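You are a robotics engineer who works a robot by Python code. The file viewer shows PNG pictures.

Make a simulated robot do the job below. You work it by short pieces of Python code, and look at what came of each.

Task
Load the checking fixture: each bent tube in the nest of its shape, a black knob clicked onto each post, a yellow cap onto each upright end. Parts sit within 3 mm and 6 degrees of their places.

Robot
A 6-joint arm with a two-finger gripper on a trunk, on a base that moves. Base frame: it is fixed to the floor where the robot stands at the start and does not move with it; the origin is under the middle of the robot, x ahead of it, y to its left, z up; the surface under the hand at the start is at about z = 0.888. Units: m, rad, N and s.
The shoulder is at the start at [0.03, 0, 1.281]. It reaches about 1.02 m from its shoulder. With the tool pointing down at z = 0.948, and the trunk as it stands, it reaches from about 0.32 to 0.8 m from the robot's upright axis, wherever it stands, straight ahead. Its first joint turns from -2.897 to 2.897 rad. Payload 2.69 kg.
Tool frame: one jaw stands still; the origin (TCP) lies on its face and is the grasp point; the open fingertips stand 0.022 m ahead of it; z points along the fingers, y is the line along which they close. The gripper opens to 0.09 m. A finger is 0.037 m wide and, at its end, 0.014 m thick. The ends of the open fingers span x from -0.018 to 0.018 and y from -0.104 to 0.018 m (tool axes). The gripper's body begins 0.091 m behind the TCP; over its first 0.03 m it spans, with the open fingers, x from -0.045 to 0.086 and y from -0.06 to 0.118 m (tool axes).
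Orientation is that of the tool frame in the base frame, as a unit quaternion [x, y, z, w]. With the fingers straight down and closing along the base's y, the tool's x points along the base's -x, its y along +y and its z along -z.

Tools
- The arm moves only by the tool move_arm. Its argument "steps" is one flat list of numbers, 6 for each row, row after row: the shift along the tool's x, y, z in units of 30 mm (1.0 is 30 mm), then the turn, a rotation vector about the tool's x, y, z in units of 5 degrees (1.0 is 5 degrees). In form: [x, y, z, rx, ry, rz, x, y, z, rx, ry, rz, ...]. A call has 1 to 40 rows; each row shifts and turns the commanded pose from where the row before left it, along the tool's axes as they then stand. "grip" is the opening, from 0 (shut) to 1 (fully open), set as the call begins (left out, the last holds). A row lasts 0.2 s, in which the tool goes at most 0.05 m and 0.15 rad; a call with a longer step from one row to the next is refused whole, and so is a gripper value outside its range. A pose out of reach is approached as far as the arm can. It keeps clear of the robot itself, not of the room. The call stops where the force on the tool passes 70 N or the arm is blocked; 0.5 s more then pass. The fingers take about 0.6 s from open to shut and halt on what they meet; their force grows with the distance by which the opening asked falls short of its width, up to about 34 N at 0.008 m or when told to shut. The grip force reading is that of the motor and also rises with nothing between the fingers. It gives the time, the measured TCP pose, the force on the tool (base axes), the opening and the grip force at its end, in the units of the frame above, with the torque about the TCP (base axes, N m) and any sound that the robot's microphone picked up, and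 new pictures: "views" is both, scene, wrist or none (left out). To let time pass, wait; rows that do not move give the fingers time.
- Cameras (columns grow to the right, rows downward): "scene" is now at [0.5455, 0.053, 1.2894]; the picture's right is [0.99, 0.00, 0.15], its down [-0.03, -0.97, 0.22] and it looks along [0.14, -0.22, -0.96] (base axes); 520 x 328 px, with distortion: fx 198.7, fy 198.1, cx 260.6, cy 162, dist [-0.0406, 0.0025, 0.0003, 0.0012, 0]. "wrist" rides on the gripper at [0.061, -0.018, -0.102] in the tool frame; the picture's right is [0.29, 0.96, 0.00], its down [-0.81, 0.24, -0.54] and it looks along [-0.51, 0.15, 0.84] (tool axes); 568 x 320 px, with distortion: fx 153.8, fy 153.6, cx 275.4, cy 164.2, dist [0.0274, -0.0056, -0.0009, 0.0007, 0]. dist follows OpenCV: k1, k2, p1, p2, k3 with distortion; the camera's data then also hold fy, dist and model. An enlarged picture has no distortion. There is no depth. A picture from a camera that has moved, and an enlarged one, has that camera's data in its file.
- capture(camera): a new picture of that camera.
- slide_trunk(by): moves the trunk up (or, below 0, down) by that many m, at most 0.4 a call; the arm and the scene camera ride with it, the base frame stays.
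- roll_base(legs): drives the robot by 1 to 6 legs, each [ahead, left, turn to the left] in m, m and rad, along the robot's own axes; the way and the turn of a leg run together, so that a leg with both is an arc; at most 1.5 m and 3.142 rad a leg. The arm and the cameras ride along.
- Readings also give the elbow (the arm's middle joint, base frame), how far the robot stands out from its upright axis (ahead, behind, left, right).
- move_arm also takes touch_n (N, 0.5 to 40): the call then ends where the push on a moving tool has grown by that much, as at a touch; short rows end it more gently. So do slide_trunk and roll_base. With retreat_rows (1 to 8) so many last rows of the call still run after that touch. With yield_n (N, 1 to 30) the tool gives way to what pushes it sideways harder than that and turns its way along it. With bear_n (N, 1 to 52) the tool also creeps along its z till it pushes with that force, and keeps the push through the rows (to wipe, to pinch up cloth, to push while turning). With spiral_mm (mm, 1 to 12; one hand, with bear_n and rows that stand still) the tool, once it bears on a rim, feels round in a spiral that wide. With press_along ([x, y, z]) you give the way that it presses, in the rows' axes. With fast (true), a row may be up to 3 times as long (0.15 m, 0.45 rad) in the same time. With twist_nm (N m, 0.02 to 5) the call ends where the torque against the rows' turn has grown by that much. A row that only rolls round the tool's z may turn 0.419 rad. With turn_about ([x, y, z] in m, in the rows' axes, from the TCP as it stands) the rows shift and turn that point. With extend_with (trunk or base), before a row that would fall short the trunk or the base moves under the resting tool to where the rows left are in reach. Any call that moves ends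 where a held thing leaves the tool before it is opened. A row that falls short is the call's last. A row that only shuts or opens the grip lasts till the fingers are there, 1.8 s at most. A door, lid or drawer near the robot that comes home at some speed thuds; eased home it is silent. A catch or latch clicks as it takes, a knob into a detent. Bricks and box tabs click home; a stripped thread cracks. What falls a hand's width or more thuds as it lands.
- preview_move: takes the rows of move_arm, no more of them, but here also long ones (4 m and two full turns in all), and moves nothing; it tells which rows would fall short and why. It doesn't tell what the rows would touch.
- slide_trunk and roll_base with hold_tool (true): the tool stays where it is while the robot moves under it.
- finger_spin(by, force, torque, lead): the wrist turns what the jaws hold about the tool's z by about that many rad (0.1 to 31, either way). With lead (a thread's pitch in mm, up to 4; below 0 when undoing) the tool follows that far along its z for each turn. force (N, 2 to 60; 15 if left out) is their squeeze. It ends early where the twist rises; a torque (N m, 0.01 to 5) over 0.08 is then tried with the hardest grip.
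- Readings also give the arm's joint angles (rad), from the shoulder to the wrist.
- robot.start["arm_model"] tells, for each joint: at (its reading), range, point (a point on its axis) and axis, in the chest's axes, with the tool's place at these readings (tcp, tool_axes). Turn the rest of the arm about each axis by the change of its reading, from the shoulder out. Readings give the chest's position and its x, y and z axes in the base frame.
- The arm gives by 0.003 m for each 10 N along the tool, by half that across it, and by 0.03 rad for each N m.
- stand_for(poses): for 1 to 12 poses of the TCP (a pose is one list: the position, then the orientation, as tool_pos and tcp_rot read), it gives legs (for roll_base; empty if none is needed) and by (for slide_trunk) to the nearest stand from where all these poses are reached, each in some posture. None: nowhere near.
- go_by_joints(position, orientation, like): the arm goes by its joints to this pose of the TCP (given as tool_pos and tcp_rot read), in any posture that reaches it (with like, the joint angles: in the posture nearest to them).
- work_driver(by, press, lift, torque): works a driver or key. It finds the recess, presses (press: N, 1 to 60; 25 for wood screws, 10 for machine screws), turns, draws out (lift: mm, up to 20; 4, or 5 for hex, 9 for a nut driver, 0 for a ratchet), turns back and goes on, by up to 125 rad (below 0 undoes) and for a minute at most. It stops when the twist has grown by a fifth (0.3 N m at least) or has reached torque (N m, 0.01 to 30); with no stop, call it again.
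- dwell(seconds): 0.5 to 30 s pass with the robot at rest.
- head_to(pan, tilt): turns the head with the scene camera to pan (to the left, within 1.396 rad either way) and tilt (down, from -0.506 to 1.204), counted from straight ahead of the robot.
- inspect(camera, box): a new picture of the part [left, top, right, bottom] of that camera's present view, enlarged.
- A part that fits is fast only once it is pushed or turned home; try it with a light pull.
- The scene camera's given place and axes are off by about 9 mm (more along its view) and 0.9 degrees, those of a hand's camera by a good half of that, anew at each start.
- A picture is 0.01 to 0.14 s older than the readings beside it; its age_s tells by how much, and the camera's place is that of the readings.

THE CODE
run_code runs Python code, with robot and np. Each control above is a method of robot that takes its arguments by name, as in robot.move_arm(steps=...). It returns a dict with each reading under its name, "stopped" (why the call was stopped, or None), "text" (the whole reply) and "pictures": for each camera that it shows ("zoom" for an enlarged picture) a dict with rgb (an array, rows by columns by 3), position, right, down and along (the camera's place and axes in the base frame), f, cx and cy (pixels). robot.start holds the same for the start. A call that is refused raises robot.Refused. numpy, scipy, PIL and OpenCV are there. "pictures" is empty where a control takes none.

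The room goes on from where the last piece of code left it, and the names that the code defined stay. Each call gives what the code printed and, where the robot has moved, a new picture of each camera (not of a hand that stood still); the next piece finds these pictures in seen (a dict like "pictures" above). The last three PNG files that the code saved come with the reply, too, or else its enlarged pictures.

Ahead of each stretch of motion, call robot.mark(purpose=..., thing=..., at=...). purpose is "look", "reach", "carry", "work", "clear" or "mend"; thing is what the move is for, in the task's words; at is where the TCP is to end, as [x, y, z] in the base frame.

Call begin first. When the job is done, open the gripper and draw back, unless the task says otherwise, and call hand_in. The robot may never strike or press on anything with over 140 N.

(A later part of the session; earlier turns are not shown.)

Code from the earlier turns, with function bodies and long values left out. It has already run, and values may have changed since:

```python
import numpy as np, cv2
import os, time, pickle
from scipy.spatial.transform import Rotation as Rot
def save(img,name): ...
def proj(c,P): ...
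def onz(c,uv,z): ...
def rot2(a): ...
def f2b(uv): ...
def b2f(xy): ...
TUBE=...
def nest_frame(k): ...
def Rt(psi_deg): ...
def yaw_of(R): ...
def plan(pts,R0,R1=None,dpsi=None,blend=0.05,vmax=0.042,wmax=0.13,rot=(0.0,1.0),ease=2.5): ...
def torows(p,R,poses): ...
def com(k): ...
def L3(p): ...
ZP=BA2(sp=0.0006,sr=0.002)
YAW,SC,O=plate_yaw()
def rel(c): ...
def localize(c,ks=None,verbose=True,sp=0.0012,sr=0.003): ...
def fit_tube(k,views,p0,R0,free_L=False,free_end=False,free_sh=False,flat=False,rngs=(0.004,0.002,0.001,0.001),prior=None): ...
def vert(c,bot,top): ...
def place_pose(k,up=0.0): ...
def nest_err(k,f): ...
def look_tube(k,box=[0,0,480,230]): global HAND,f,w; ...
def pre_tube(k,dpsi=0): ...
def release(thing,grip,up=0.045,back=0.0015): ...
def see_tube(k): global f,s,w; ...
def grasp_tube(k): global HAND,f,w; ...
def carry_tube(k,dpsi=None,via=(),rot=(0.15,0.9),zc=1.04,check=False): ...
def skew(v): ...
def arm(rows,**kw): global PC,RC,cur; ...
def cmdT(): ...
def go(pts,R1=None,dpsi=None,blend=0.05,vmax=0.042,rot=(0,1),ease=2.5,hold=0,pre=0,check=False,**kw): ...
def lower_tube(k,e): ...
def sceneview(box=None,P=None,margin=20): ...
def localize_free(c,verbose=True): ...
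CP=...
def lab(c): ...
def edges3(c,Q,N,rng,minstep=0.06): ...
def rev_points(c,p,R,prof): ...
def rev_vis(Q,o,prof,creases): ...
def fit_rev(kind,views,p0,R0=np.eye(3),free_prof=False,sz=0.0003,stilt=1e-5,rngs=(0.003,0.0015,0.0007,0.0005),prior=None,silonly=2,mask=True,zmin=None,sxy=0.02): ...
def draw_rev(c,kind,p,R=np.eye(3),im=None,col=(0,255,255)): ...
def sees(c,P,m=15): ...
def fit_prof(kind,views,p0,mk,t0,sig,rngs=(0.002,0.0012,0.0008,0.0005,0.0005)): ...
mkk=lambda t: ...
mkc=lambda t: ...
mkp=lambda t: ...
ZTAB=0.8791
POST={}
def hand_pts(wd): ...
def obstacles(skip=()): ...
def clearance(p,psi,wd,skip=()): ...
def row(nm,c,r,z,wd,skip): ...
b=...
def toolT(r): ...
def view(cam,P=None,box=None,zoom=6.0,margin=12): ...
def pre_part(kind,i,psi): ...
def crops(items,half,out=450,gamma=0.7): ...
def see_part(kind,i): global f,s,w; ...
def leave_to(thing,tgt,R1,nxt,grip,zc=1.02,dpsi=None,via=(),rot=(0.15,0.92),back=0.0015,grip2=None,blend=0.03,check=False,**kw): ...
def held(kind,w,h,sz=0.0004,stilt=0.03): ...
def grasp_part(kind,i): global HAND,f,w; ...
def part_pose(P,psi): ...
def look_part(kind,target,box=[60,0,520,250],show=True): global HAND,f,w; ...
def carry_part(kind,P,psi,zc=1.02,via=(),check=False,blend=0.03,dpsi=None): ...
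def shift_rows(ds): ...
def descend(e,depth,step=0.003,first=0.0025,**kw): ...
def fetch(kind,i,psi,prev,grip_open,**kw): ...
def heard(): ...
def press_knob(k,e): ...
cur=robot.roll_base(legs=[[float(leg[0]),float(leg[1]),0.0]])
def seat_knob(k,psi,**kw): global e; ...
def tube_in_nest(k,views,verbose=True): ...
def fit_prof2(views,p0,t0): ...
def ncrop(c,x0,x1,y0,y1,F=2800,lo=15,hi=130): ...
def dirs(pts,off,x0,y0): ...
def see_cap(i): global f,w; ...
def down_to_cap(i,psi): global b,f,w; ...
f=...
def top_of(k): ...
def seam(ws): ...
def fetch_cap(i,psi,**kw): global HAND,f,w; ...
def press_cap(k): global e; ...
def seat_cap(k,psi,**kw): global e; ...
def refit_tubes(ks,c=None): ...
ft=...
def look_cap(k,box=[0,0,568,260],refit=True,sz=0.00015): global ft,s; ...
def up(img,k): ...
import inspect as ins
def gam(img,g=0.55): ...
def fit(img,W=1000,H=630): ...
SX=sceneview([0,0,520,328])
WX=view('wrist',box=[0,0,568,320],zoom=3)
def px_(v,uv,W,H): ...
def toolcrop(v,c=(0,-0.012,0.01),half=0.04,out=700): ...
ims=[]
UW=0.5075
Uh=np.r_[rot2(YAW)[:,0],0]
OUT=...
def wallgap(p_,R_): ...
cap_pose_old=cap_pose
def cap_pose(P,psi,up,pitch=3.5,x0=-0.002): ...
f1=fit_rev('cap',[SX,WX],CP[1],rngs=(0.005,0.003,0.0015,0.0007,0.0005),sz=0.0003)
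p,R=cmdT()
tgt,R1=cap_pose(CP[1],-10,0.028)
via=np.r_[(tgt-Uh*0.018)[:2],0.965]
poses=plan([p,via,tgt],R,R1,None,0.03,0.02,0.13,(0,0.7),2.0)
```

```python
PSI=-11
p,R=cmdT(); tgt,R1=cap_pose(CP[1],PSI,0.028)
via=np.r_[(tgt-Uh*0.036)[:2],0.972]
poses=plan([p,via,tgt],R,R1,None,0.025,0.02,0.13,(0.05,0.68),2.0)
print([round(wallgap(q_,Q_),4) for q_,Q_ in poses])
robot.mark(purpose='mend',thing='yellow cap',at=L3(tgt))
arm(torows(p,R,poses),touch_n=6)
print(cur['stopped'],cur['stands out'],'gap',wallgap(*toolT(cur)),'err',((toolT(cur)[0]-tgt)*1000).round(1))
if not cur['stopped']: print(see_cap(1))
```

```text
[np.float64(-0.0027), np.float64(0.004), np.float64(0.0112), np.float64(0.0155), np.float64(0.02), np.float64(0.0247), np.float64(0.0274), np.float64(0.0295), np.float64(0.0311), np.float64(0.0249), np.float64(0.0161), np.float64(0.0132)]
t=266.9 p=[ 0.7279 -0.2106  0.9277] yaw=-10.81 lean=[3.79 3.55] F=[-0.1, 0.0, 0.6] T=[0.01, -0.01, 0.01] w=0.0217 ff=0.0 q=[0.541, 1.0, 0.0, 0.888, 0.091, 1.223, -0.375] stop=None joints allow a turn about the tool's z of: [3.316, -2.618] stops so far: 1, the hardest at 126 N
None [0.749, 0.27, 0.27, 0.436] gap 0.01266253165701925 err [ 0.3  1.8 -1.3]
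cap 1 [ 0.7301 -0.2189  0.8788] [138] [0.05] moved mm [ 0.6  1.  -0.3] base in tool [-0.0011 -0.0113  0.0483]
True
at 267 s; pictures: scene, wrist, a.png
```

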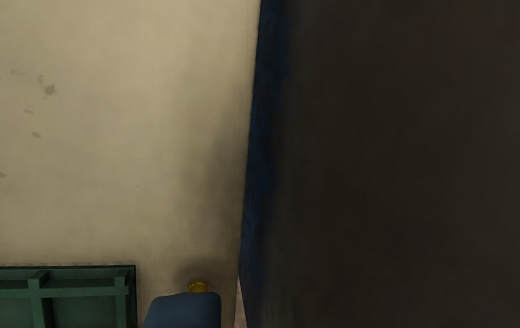

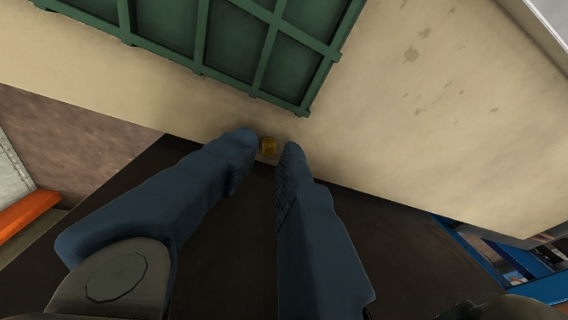

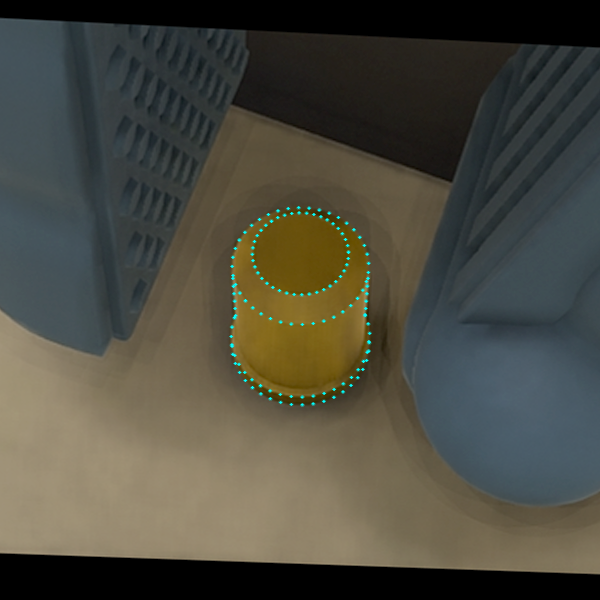

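```python
robot.mark(purpose='reach',thing='yellow cap',at=L3(cap_pose(f['p'],PSI,0)[0]))
ok=down_to_cap(1,PSI); print(ok,cur['stopped'])
if ok and abs(cur['contact_force'][0])<4:
    arm([0.]*6,grip=0.11)
    w=view('wrist',np.array([f['p'],f['p']+[0,0,0.018]]),margin=22); p,R=rel(w)
    HAND,f=held('cap',w,(np.array([b[0],-0.0077,b[2]]),R.T),stilt=0.06,sz=0.0002)
save(np.hstack(crops([(w,'cap',f['p'],f['R'])],0.02,out=600)),'a.png')
```

```text
t=269.0 p=[ 0.7276 -0.2118  0.9033] yaw=-10.81 lean=[3.79 3.55] F=[-0.5, 0.6, 0.3] T=[0.03, -0.01, 0.03] w=0.0217 ff=0.0 q=[0.541, 1.025, 0.0, 0.909, 0.093, 1.18, -0.38] stop=stopped in row 7: the force on the tool changed by as much as was asked; the commanded pose now lies on the row's line, as far along as the tool got joints allow a turn about the tool's z of: [3.316, -2.618] stops so far: 1, the hardest at 126 N stopped in row 7: the force on the tool changed by as much as was asked; the commanded pose now lies on the row's line, as far along as the tool got
before closing: base in tool [-0.0022 -0.0093  0.0237] [ 0.7296 -0.2199  0.8792] [137] [0.04] tip over table 0.0023
True stopped in row 7: the force on the tool changed by as much as was asked; the commanded pose now lies on the row's line, as far along as the tool got
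t=269.5 p=[ 0.7279 -0.2115  0.9027] yaw=-10.92 lean=[3.69 3.67] F=[-1.0, 0.2, 1.6] T=[0.06, 0.05, 0.01] w=0.0124 ff=10.8 q=[0.543, 1.028, 0.0, 0.901, 0.094, 1.185, -0.38] stop=None mean force: [-0.07, 0.45, 1.17] joints allow a turn about the tool's z of: [3.316, -2.618] stops so far: 1, the hardest at 126 N
held cap base in tool [-0.002  -0.0079  0.0234] axis deg [-3.12  5.71] [120] [0.05] sd [0.11 0.05 0.15 3.15 3.2 ] | at [ 0.7298 -0.2182  0.8789] [0.47 1.34]
at 270 s; pictures: scene, wrist, a.png
```

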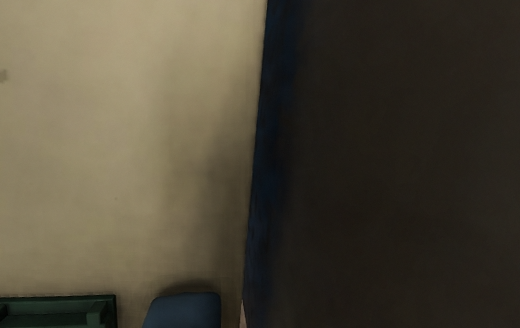

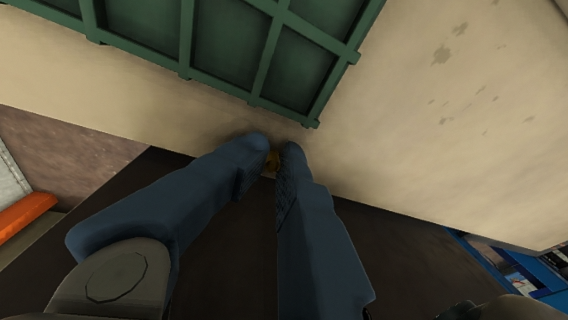

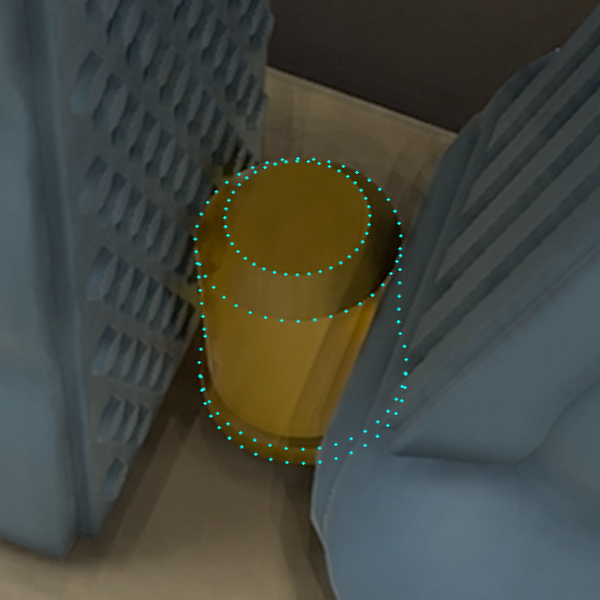

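```python
CP.pop(1,None)
T_=top_of('U'); print(T_,b2f(T_),'post',POST['U'] if not isinstance(POST['U'],dict) else POST['U'])
for ps in (-11,0,15,30,45,60,74,90):
    tg_,R_=part_pose(T_-[0,0,0.013],ps)
    W_=hand_pts(0.022)@R_.T+tg_; best=[]
    for c_,r_,zt_,n_ in obstacles(()):
        if np.linalg.norm(c_-T_[:2])<0.012 or np.linalg.norm(c_-T_[:2])>0.22: continue
        best.append((round(np.hypot(np.maximum(np.linalg.norm(W_[:,:2]-c_,axis=1)-r_,0),np.maximum(W_[:,2]-zt_,0)).min(),4),n_))
    p,R=cmdT(); tgt,R1=part_pose(T_+[0,0,0.009],ps)
    poses=plan([p,np.r_[(p-Uh*0.03)[:2],1.02],np.r_[tgt[:2],1.02],tgt],R,R1,None,[0.05,0.018],0.042,0.13,(0.22,0.85),2.5)
    print(ps,sorted(best)[:2],'wall',round(min(wallgap(*x_) for x_ in poses),4),len(poses),robot.preview_move(steps=torows(p,R,poses+[(tg_,R_)]))['text'][:200])
```

```text
[0.37229624 0.08783033 0.96487969] [0.02489626 0.13468936] post [0.34774117 0.04313454 0.893405  ]
-11 [(np.float64(0.0014), 'postU'), (np.float64(0.0268), 'nest')] wall 0.0146 16 every row is in reach
0 [(np.float64(0.0003), 'postU'), (np.float64(0.0263), 'nest')] wall 0.0146 16 every row is in reach
15 [(np.float64(0.0025), 'postU'), (np.float64(0.0263), 'nest')] wall 0.0146 16 every row is in reach
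30 [(np.float64(0.0108), 'postU'), (np.float64(0.0263), 'nest')] wall 0.0146 16 every row is in reach
45 [(np.float64(0.0161), 'postU'), (np.float64(0.027), 'nest')] wall 0.0145 17 every row is in reach
60 [(np.float64(0.0195), 'postU'), (np.float64(0.0276), 'nest')] wall 0.0146 18 every row is in reach
74 [(np.float64(0.0169), 'postU'), (np.float64(0.0282), 'nest')] wall 0.0145 20 every row is in reach
90 [(np.float64(0.0125), 'postU'), (np.float64(0.029), 'nest')] wall 0.0145 22 every row is in reach
at 270 s; pictures: scene, wrist
```

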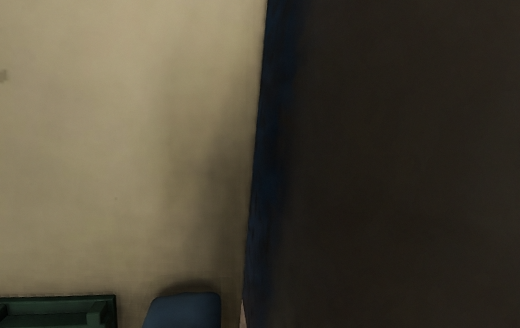

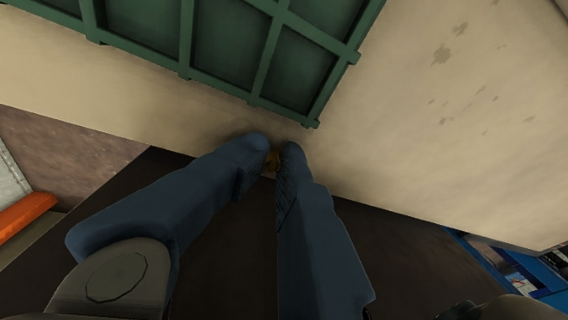

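```python
p,R=cmdT(); tgt,R1=part_pose(top_of('U')+[0,0,0.009],60)
robot.mark(purpose='carry',thing='yellow cap',at=L3(tgt))
go([np.r_[(p-Uh*0.03)[:2],1.02],np.r_[tgt[:2],1.02],tgt],R1,blend=[0.05,0.018],rot=(0.22,0.85))
if not cur['stopped']:
    e=look_cap('U'); print(e,f['n'],f['med'],ft['n'],ft['med'])
```

```text
t=274.2 p=[0.3664 0.0874 0.9962] yaw=60.12 lean=[-3.36  5.59] F=[1.0, 0.1, 0.4] T=[0.02, 0.03, -0.01] w=0.0124 ff=10.3 q=[0.286, -0.059, 0.0, 2.409, 0.101, 0.876, -1.396] stop=None joints allow a turn about the tool's z of: [4.363, -1.571] stops so far: 1, the hardest at 126 N
   err mm [ 0.6 -0.4 -1.6] rot deg [ 0.03 -0.03 -0.04] rows 18
localized [-0.6  0.3  1.  -0.   1.  -0.7] +- [0.1 0.1 0.1 0.4 0.9 0.3] n 164 62 med px 0.25
held cap base in tool [-0.002  -0.008   0.0234] axis deg [-2.91  6.05] [93] [0.03] sd [0.04 0.11 0.13 3.47 2.6 ] | at [0.3724 0.0877 0.9733] [-0.37 -0.04]
   cap off tube top mm [ 0.07 -0.11  8.4 ]
localized [ 0.7  0.7 -0.   0.2 -0.3  0.5] +- [0.  0.1 0.  0.4 0.4 0.2] n 120 150 med px 0.26
U off nest mm [-0.64 -0.57  0.46] [ 0.   -0.    0.24] [42, 52] [(0, 0), (0, 0)] [0.18, 0.09] sd [0.05 0.07 0.12]
   cap off tube top (both views) mm [-0.17  0.54  8.31]
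[-0.17102896  0.5427408   8.31475836] [93] [0.03] [94, 52] [0.09, 0.09]
at 274 s; pictures: scene, wrist, a.png
```

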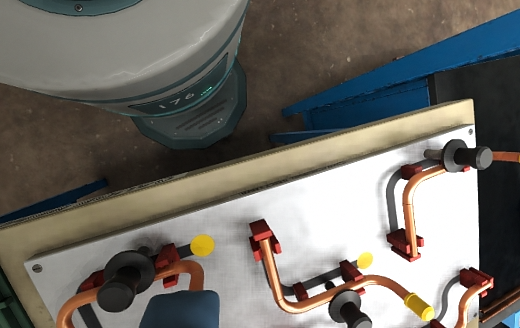

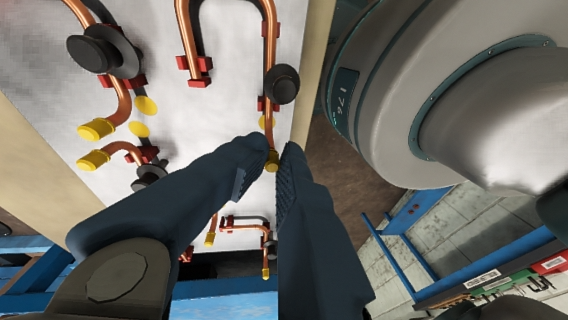

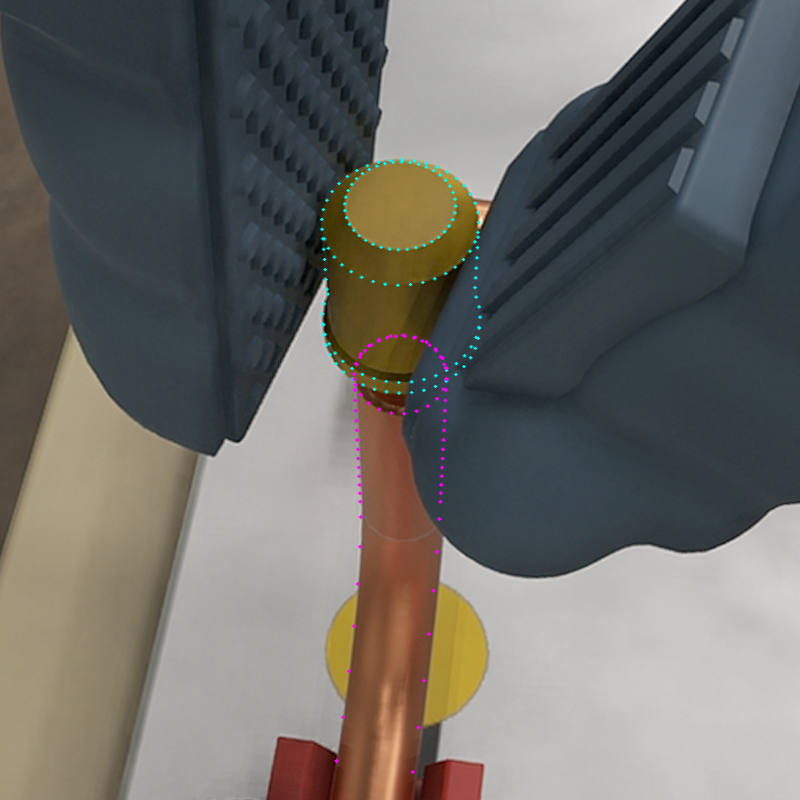

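```python
print(press_cap('U'), e)
```

```text
t=276.6 p=[0.3658 0.0874 0.975 ] yaw=60.02 lean=[-3.2   5.55] F=[1.0, -0.1, 1.7] T=[0.01, -0.01, -0.01] w=0.0122 ff=10.6 q=[0.288, -0.016, 0.0, 2.438, 0.108, 0.803, -1.408] stop=stopped in row 9: the force on the tool changed by as much as was asked; the commanded pose now lies on the row's line, as far along as the tool got joints allow a turn about the tool's z of: [4.363, -1.571] heard: snap stops so far: 1, the hardest at 126 N stopped in row 9: the force on the tool changed by as much as was asked; the commanded pose now lies on the row's line, as far along as the tool got
localized [-0.1 -0.2  0.4  0.5  2.4  1.2] +- [0.1 0.1 0.1 0.4 0.9 0.3] n 171 64 med px 0.26
held cap base in tool [-0.0017 -0.0081  0.0226] axis deg [-2.97  5.83] [91] [0.04] sd [0.04 0.17 0.24 3.44 2.73] | at [0.3723 0.0869 0.9522] [-0.21 -0.09]
   cap off tube top mm [ -0.27  -0.31 -12.8 ]
t=277.6 p=[0.3653 0.086  0.977 ] yaw=60.12 lean=[-3.36  5.59] F=[0.1, 0.1, -0.4] T=[-0.03, -0.07, 0.0] w=0.0122 ff=10.6 q=[0.286, -0.016, 0.0, 2.436, 0.108, 0.806, -1.407] stop=None mean force: [0.41, -0.03, -0.74] joints allow a turn about the tool's z of: [4.363, -1.571] stops so far: 1, the hardest at 126 N
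True [ -0.27465933  -0.30983656 -12.80395539]
at 278 s; pictures: scene, wrist, a.png, b.png
```

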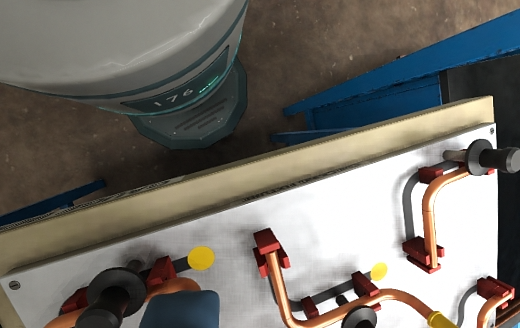

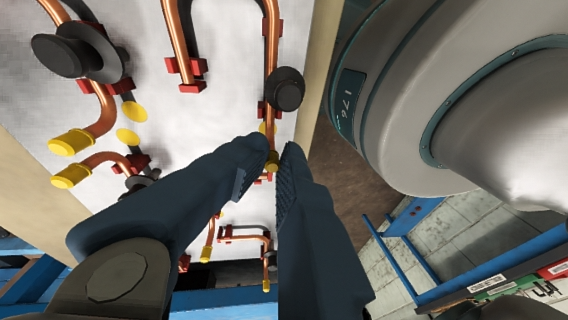

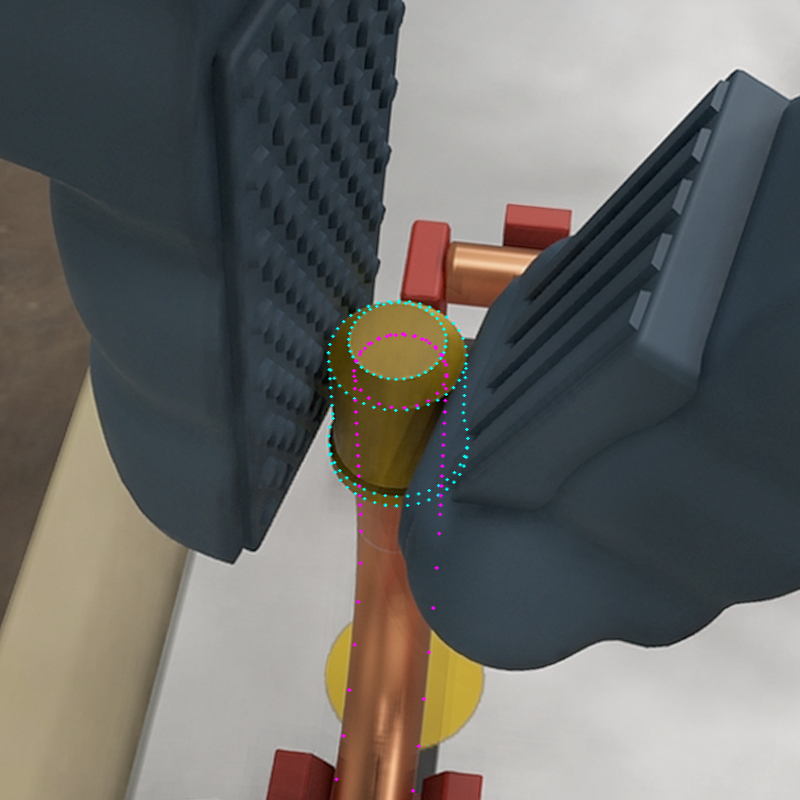

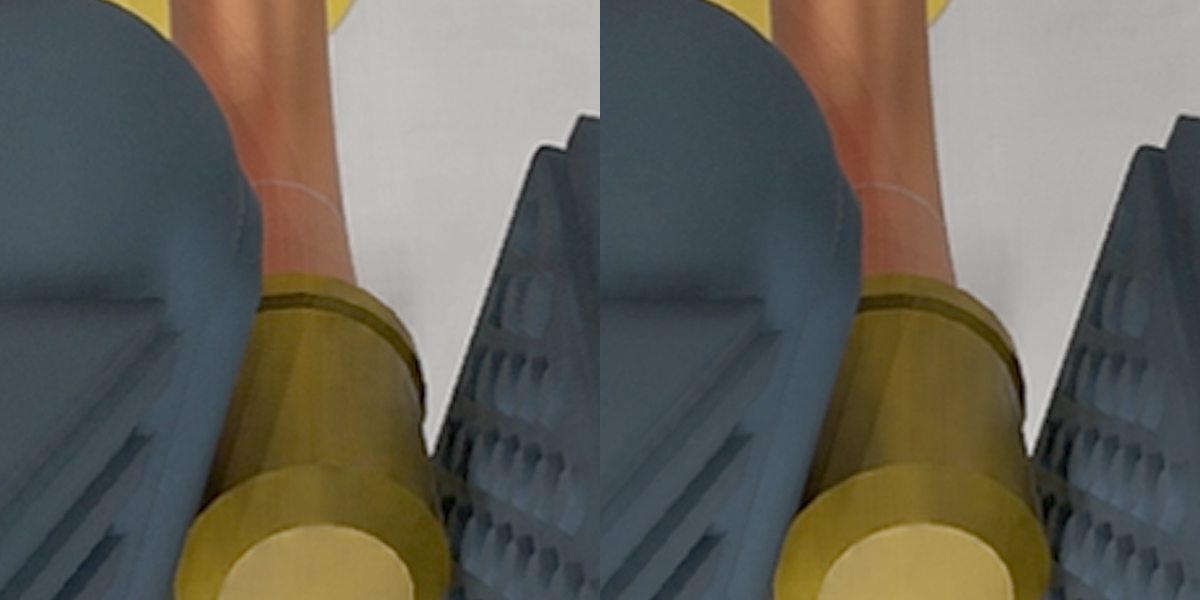

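```python
p,R=cmdT(); tgt=np.r_[f2b([0.25,0.24]),1.15]; R1=Rt(60)
go([np.r_[p[:2],1.06],tgt],R1,blend=0.04,rot=(0.25,0.95),check=True)
print('gap',wallgap(tgt,R1))
robot.mark(purpose='clear',thing='yellow cap',at=L3(tgt))
arm([0.]*6+torows(p,R,[(p+R[:,1]*0.0015,R)]),grip=0.24)
p,R=cmdT()
go([np.r_[p[:2],1.06],tgt],R1,blend=0.04,rot=(0.25,0.95),grip=1.0)
SF=localize_free(sceneview([0,0,520,328])); WF=localize(view('wrist',box=[0,0,568,320]))
save(fit(gam(SF['rgb'],0.8),1900,1200),'final_scene.png'); save(fit(gam(WF['rgb'],0.8),1900,1070),'final_wrist.png')
```

```text
11 rows; preview: every row is in reach
gap 0.18984297143381496
t=278.6 p=[0.3626 0.0884 0.9767] yaw=60.12 lean=[-3.36  5.59] F=[0.0, -0.9, 0.2] T=[0.0, -0.01, 0.0] w=0.0209 ff=0.1 q=[0.288, -0.023, 0.0, 2.44, 0.108, 0.81, -1.407] stop=None joints allow a turn about the tool's z of: [4.363, -1.571] stops so far: 1, the hardest at 126 N
t=281.4 p=[0.617  0.1274 1.1528] yaw=60.00 lean=[-0.1  -0.06] F=[-0.7, 0.0, -0.4] T=[-0.03, 0.01, -0.01] w=0.0901 ff=0.1 q=[0.047, 0.311, 0.0, 1.484, 0.0, 1.346, -1.089] stop=None joints allow a turn about the tool's z of: [4.014, -1.92] stops so far: 1, the hardest at 126 N
   err mm [-0.8  1.1  2.8] rot deg [-0.06  0.1   0.  ] rows 11
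localized [ 0.7  0.2  0.1 -0.  -0.1  0.2] +- [0.1 0.1 0.1 0.3 0.4 0.1] n 275 166 med px 0.22
localized [ 1.1 -0.1 -0.6  0.9 -0.9 -1.9] +- [0.2 0.2 0.2 0.7 0.7 0.3] n 264 59 med px 0.17
at 281 s; pictures: scene, wrist, final_scene.png, final_wrist.png
```

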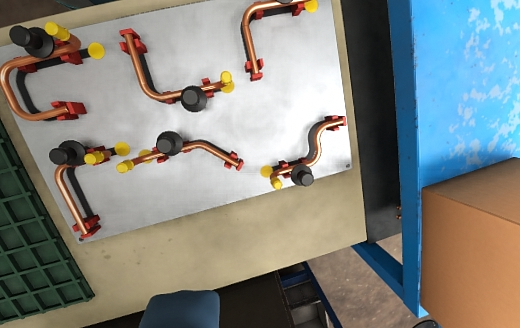

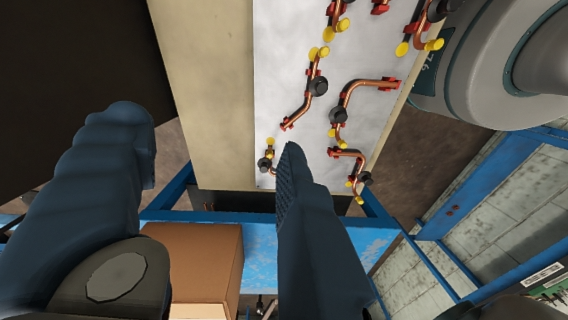

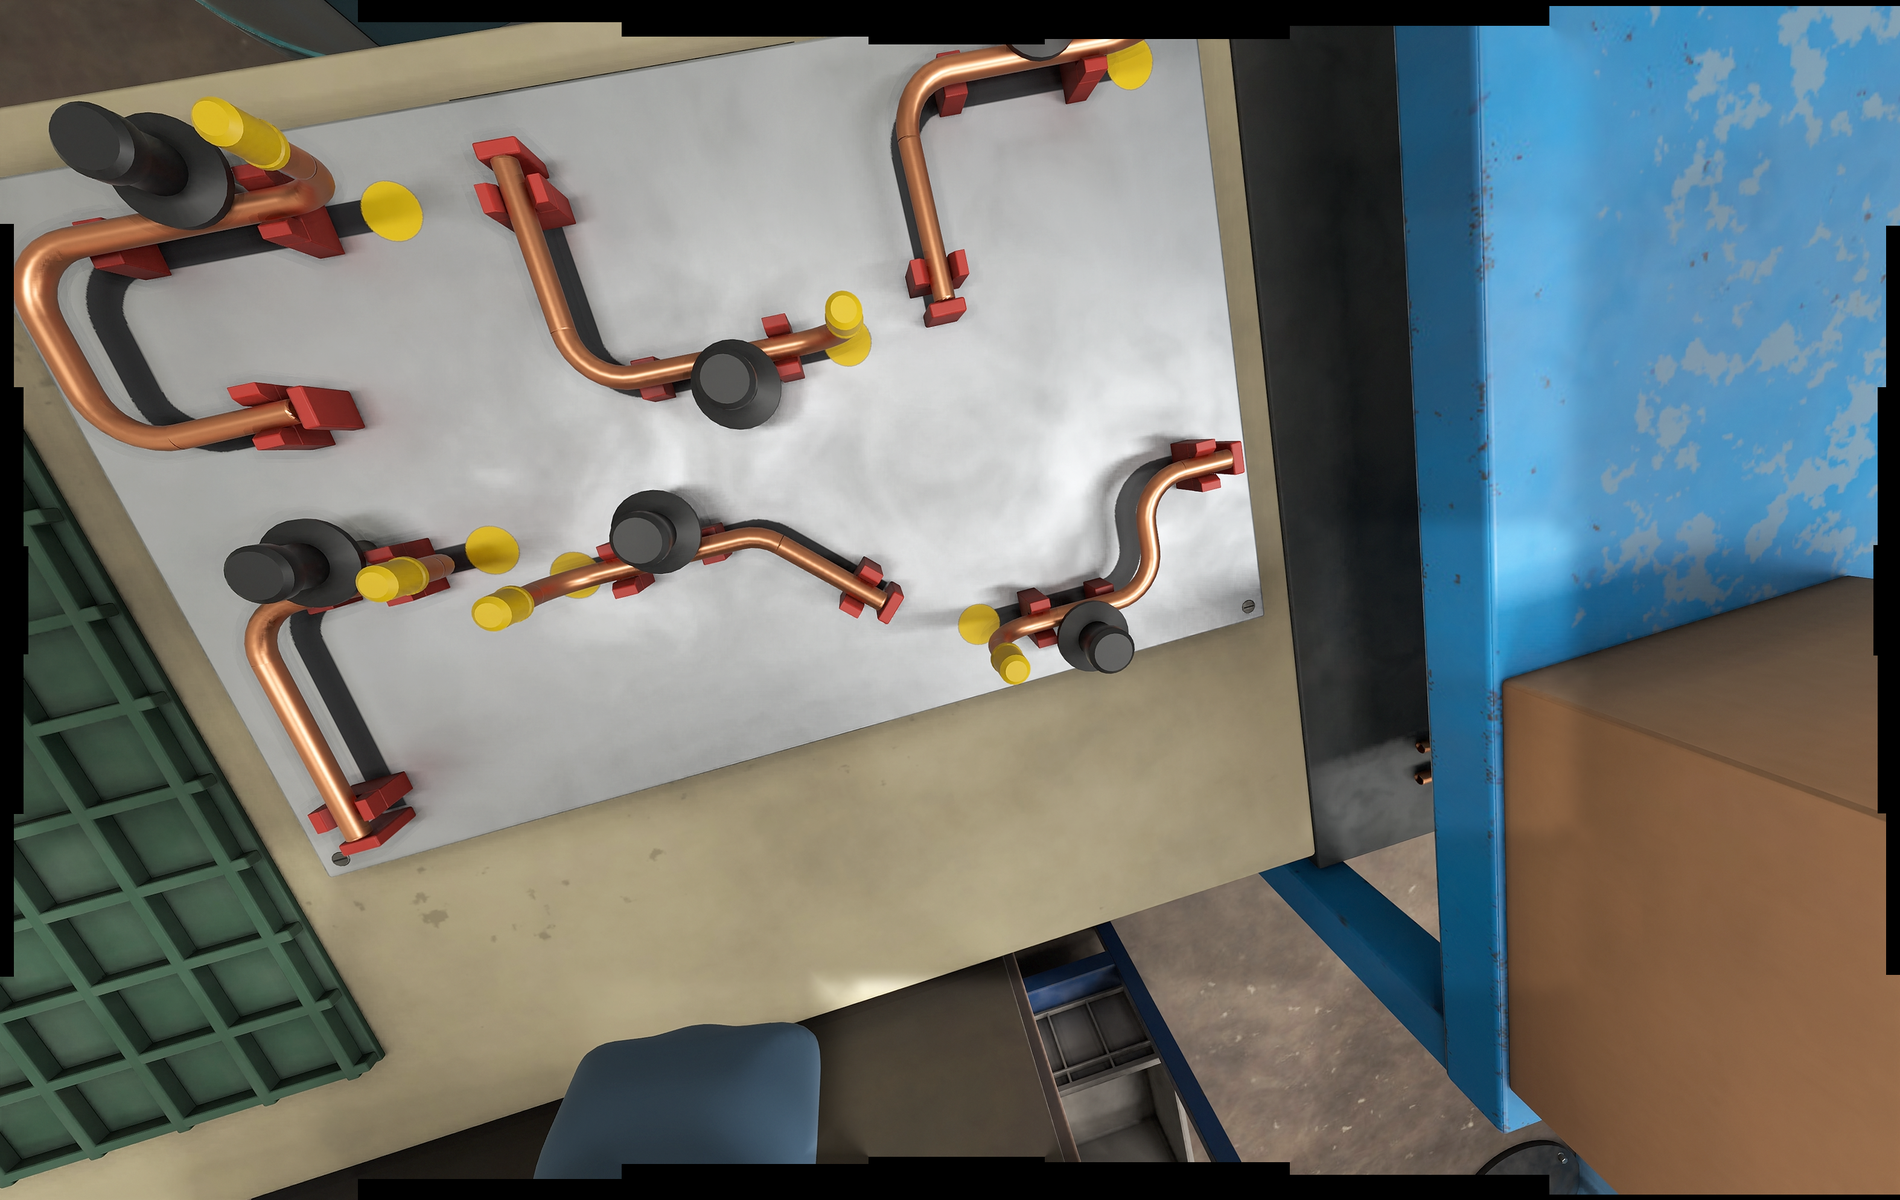

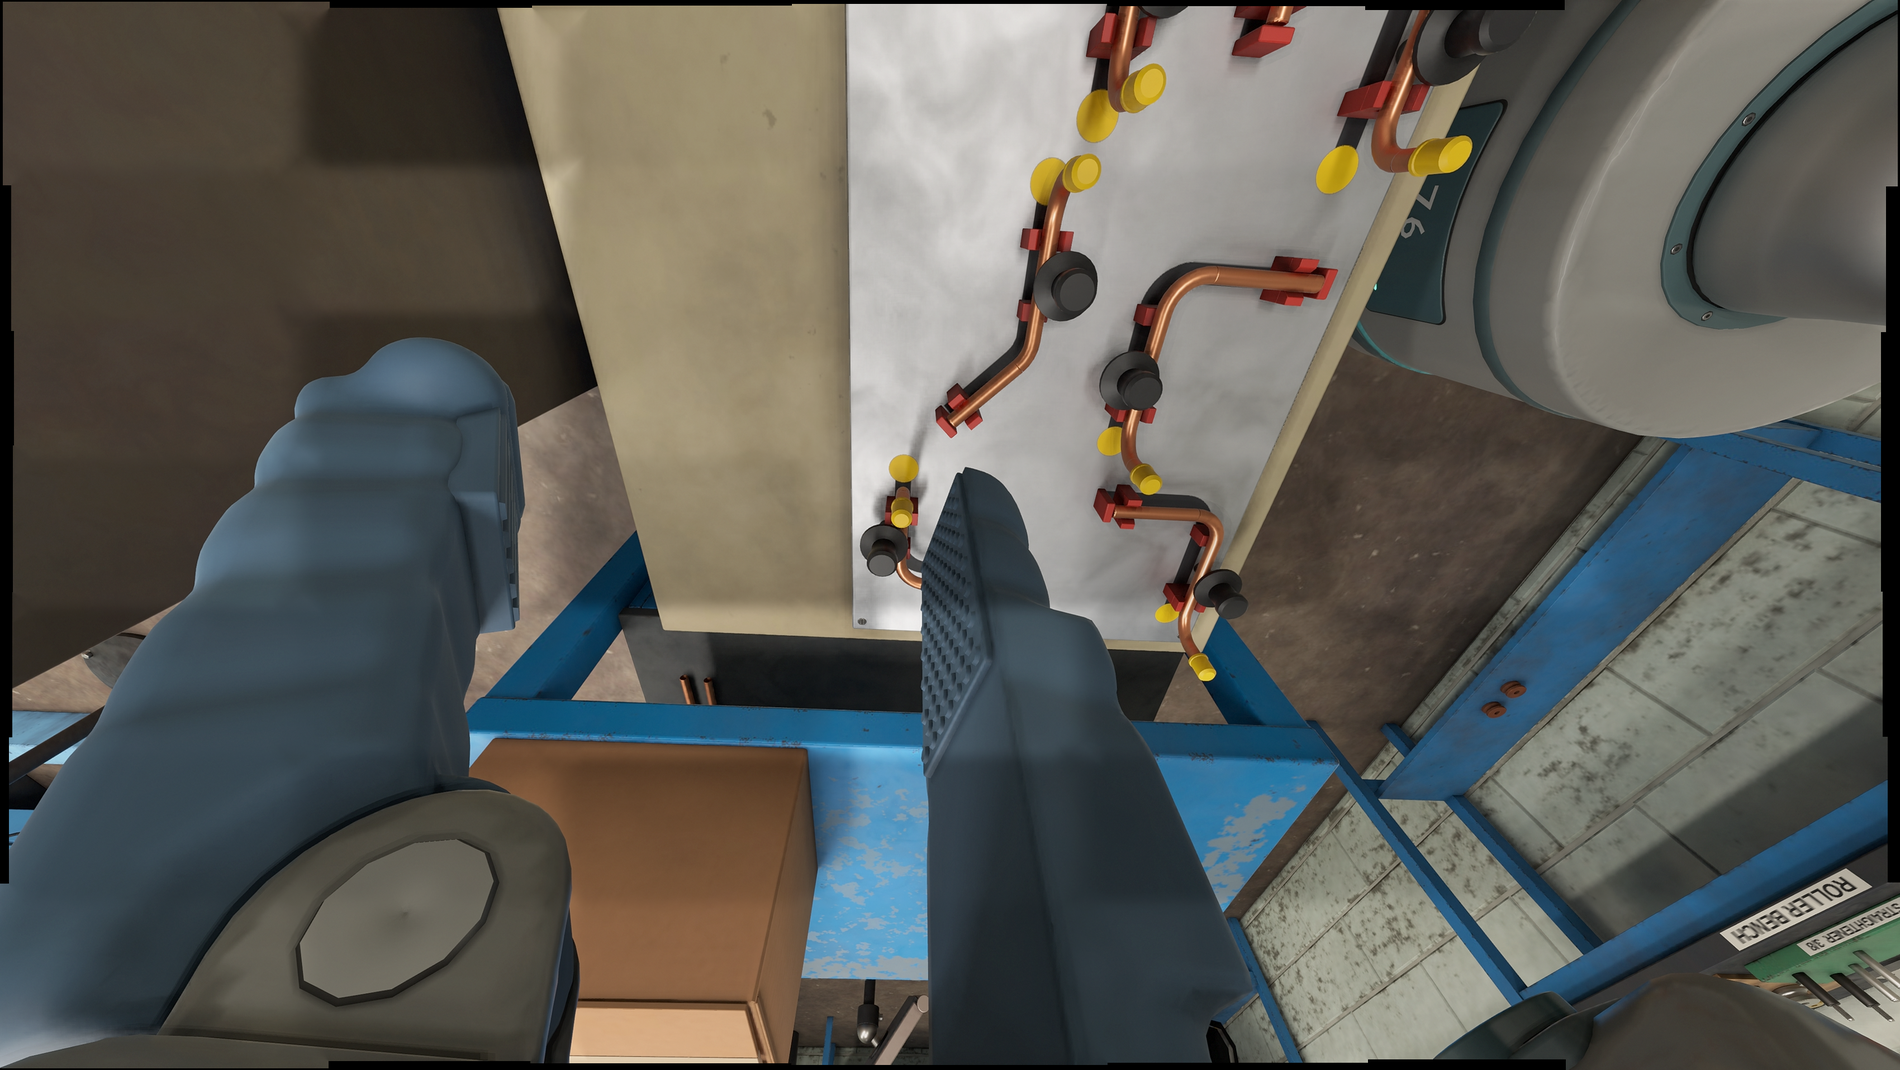

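```python
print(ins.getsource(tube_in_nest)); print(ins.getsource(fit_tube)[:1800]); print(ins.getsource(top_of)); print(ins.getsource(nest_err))
ims=[]; ims2=[]
for k in TUBE:
    ft=tube_in_nest(k,[SF,WF]); TUBE[k]['np'],TUBE[k]['nR']=ft['p'],ft['R']
    T_=top_of(k); vs=[v for v in (SF,WF) if (lambda u:20<u[0]<v['rgb'].shape[1]-20 and 80<u[1]<v['rgb'].shape[0]-20)(proj(v,T_))]
    fc=fit_rev('cap',vs,T_-[0,0,0.013],rngs=(0.003,0.0015,0.0007,0.0005),sz=0.002,stilt=0.1)
    q_,Q_=nest_frame(k)
    print('   cap',k,'base off tube top',((fc['p']-T_)*1000).round(1),'off disc centre',((fc['p']-q_)[:2]*1000).round(1),'tilt',np.degrees(fc['R'][:2,2]).round(1),fc['n'],fc['med'])
    ims.append(crops([(vs[-1],'cap',fc['p'],fc['R'])],0.022,out=320)[0])
    K_=np.r_[POST[k][:2],ZP+0.028]; vs=[v for v in (SF,WF) if (lambda u:20<u[0]<v['rgb'].shape[1]-20 and 100<u[1]<v['rgb'].shape[0]-20)(proj(v,K_))]
    fk=fit_rev('knob',vs,K_,rngs=(0.004,0.002,0.001,0.0007,0.0005),sz=0.003,stilt=0.1)
    print('   knob',k,'off post',((fk['p']-POST[k])*1000).round(1),'tilt',np.degrees(fk['R'][:2,2]).round(1),fk['n'],fk['med'])
    ims2.append(crops([(vs[0],'knob',fk['p'],fk['R'])],0.03,out=320)[0])
save(np.vstack([np.hstack(ims),np.hstack(ims2)]),'final_parts.png')
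```

```text
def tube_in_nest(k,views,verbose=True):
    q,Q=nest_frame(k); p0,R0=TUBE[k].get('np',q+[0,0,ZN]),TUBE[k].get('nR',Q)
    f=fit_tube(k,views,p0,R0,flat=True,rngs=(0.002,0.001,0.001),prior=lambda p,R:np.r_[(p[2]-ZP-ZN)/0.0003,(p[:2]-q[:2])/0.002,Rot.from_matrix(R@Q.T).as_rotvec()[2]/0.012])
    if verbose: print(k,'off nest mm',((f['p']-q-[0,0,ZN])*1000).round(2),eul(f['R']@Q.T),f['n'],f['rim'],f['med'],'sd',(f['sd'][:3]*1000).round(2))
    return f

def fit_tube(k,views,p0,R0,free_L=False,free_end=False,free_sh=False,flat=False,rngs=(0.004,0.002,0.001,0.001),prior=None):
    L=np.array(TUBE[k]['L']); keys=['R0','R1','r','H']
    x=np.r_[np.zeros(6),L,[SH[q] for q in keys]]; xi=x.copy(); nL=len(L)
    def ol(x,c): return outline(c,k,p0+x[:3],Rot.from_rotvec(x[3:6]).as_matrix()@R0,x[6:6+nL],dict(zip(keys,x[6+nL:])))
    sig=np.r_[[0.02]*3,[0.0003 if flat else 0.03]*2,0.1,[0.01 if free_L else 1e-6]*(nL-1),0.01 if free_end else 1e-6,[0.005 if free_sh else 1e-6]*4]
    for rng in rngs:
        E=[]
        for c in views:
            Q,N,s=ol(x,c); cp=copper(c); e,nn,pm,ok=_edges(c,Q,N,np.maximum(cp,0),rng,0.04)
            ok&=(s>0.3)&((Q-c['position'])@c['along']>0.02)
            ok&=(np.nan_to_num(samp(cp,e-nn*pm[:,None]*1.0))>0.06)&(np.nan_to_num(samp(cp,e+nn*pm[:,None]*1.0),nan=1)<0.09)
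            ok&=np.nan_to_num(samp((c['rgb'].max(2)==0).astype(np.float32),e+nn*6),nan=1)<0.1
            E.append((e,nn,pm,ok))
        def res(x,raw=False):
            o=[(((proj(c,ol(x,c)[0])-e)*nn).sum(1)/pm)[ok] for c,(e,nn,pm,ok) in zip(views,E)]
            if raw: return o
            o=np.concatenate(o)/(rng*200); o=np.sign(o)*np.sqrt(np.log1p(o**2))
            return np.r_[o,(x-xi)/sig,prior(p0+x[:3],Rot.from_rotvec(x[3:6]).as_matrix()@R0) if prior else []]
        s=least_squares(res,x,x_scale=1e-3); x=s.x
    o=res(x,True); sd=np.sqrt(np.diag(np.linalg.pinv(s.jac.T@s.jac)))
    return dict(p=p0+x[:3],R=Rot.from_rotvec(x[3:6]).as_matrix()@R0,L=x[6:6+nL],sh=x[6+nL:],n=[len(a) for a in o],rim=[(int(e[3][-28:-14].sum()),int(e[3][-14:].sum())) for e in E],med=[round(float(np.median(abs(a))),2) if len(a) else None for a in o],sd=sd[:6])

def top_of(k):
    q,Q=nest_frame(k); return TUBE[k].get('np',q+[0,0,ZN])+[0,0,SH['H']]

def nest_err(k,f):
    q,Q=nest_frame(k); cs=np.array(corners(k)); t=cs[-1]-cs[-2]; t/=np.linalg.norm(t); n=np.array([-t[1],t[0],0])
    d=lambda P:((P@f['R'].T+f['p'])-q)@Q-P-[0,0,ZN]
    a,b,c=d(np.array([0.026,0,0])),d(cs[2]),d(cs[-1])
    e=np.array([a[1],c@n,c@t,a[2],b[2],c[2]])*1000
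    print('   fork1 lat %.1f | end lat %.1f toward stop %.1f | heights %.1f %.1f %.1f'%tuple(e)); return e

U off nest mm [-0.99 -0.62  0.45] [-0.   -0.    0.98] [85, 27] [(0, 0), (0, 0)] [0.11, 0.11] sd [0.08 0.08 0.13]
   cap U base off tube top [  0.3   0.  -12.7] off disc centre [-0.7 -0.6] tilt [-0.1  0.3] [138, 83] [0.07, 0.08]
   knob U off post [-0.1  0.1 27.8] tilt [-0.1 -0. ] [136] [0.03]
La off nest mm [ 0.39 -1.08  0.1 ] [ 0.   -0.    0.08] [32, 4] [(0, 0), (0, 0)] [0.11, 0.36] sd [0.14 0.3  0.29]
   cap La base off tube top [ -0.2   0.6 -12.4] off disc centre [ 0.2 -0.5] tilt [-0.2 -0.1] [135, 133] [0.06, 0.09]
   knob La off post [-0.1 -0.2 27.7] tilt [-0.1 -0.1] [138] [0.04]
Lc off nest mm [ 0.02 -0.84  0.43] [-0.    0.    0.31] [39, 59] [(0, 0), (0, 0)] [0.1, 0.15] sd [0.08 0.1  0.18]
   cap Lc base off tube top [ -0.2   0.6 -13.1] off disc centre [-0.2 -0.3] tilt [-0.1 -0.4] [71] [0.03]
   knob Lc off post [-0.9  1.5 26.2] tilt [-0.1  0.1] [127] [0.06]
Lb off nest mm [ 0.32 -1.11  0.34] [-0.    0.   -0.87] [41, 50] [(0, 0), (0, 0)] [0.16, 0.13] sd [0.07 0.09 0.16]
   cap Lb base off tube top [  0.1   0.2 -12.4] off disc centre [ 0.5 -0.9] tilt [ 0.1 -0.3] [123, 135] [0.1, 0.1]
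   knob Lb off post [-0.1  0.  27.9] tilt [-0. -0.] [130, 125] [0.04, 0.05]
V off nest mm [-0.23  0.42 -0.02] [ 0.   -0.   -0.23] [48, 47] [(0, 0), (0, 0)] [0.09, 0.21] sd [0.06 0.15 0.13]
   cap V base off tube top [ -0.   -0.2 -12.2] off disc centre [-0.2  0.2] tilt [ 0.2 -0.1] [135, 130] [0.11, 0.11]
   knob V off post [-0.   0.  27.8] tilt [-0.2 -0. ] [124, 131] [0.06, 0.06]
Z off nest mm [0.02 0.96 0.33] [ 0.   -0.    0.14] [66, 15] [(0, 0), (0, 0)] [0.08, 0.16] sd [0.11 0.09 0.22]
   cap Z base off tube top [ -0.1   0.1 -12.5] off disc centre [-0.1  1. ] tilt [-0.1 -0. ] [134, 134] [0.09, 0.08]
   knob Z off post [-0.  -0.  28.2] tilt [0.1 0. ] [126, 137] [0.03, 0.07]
at 281 s; pictures: final_parts.png
```

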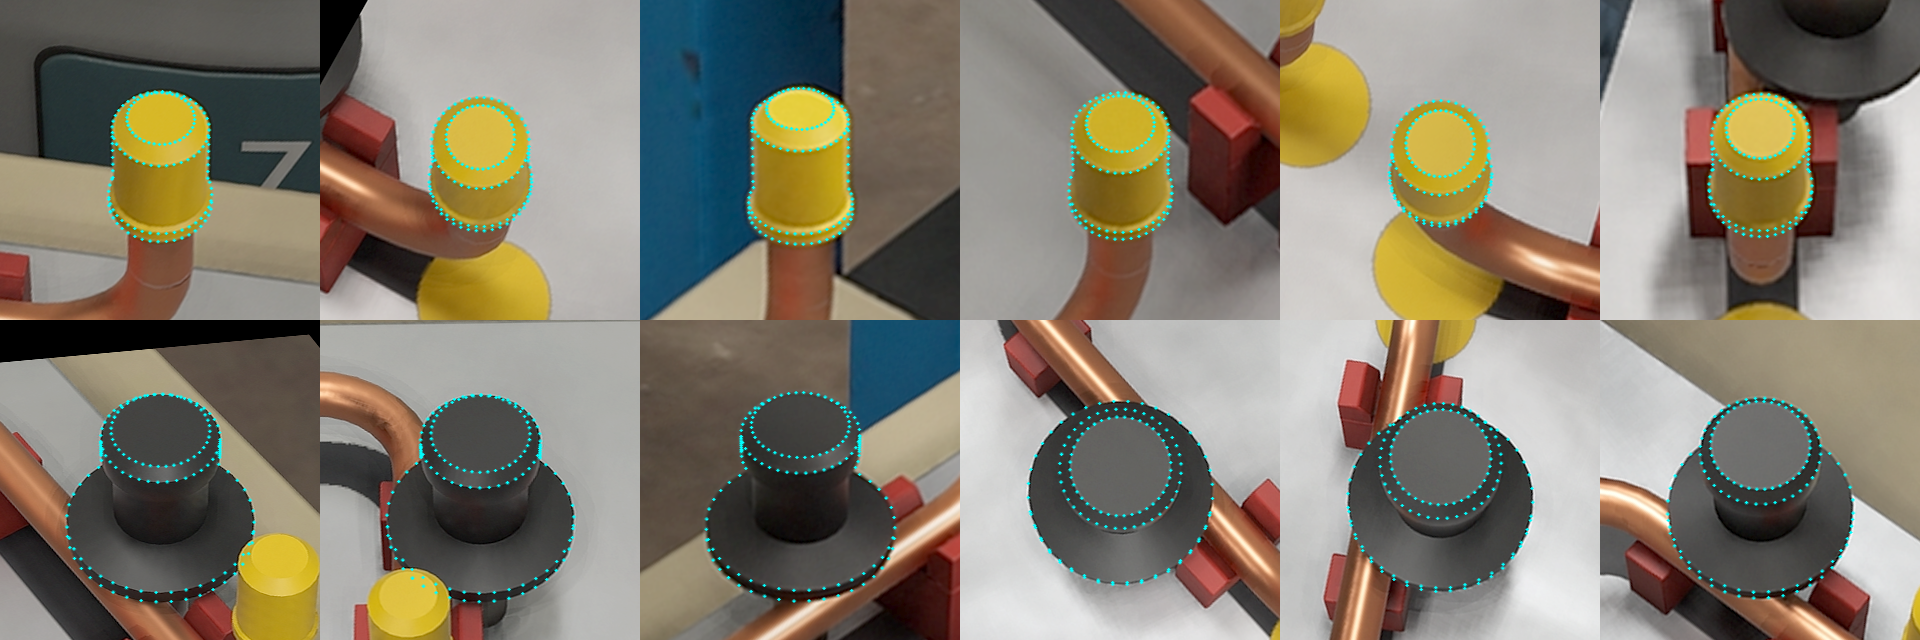

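Request:
hand_in()

```text
Handed in.
```

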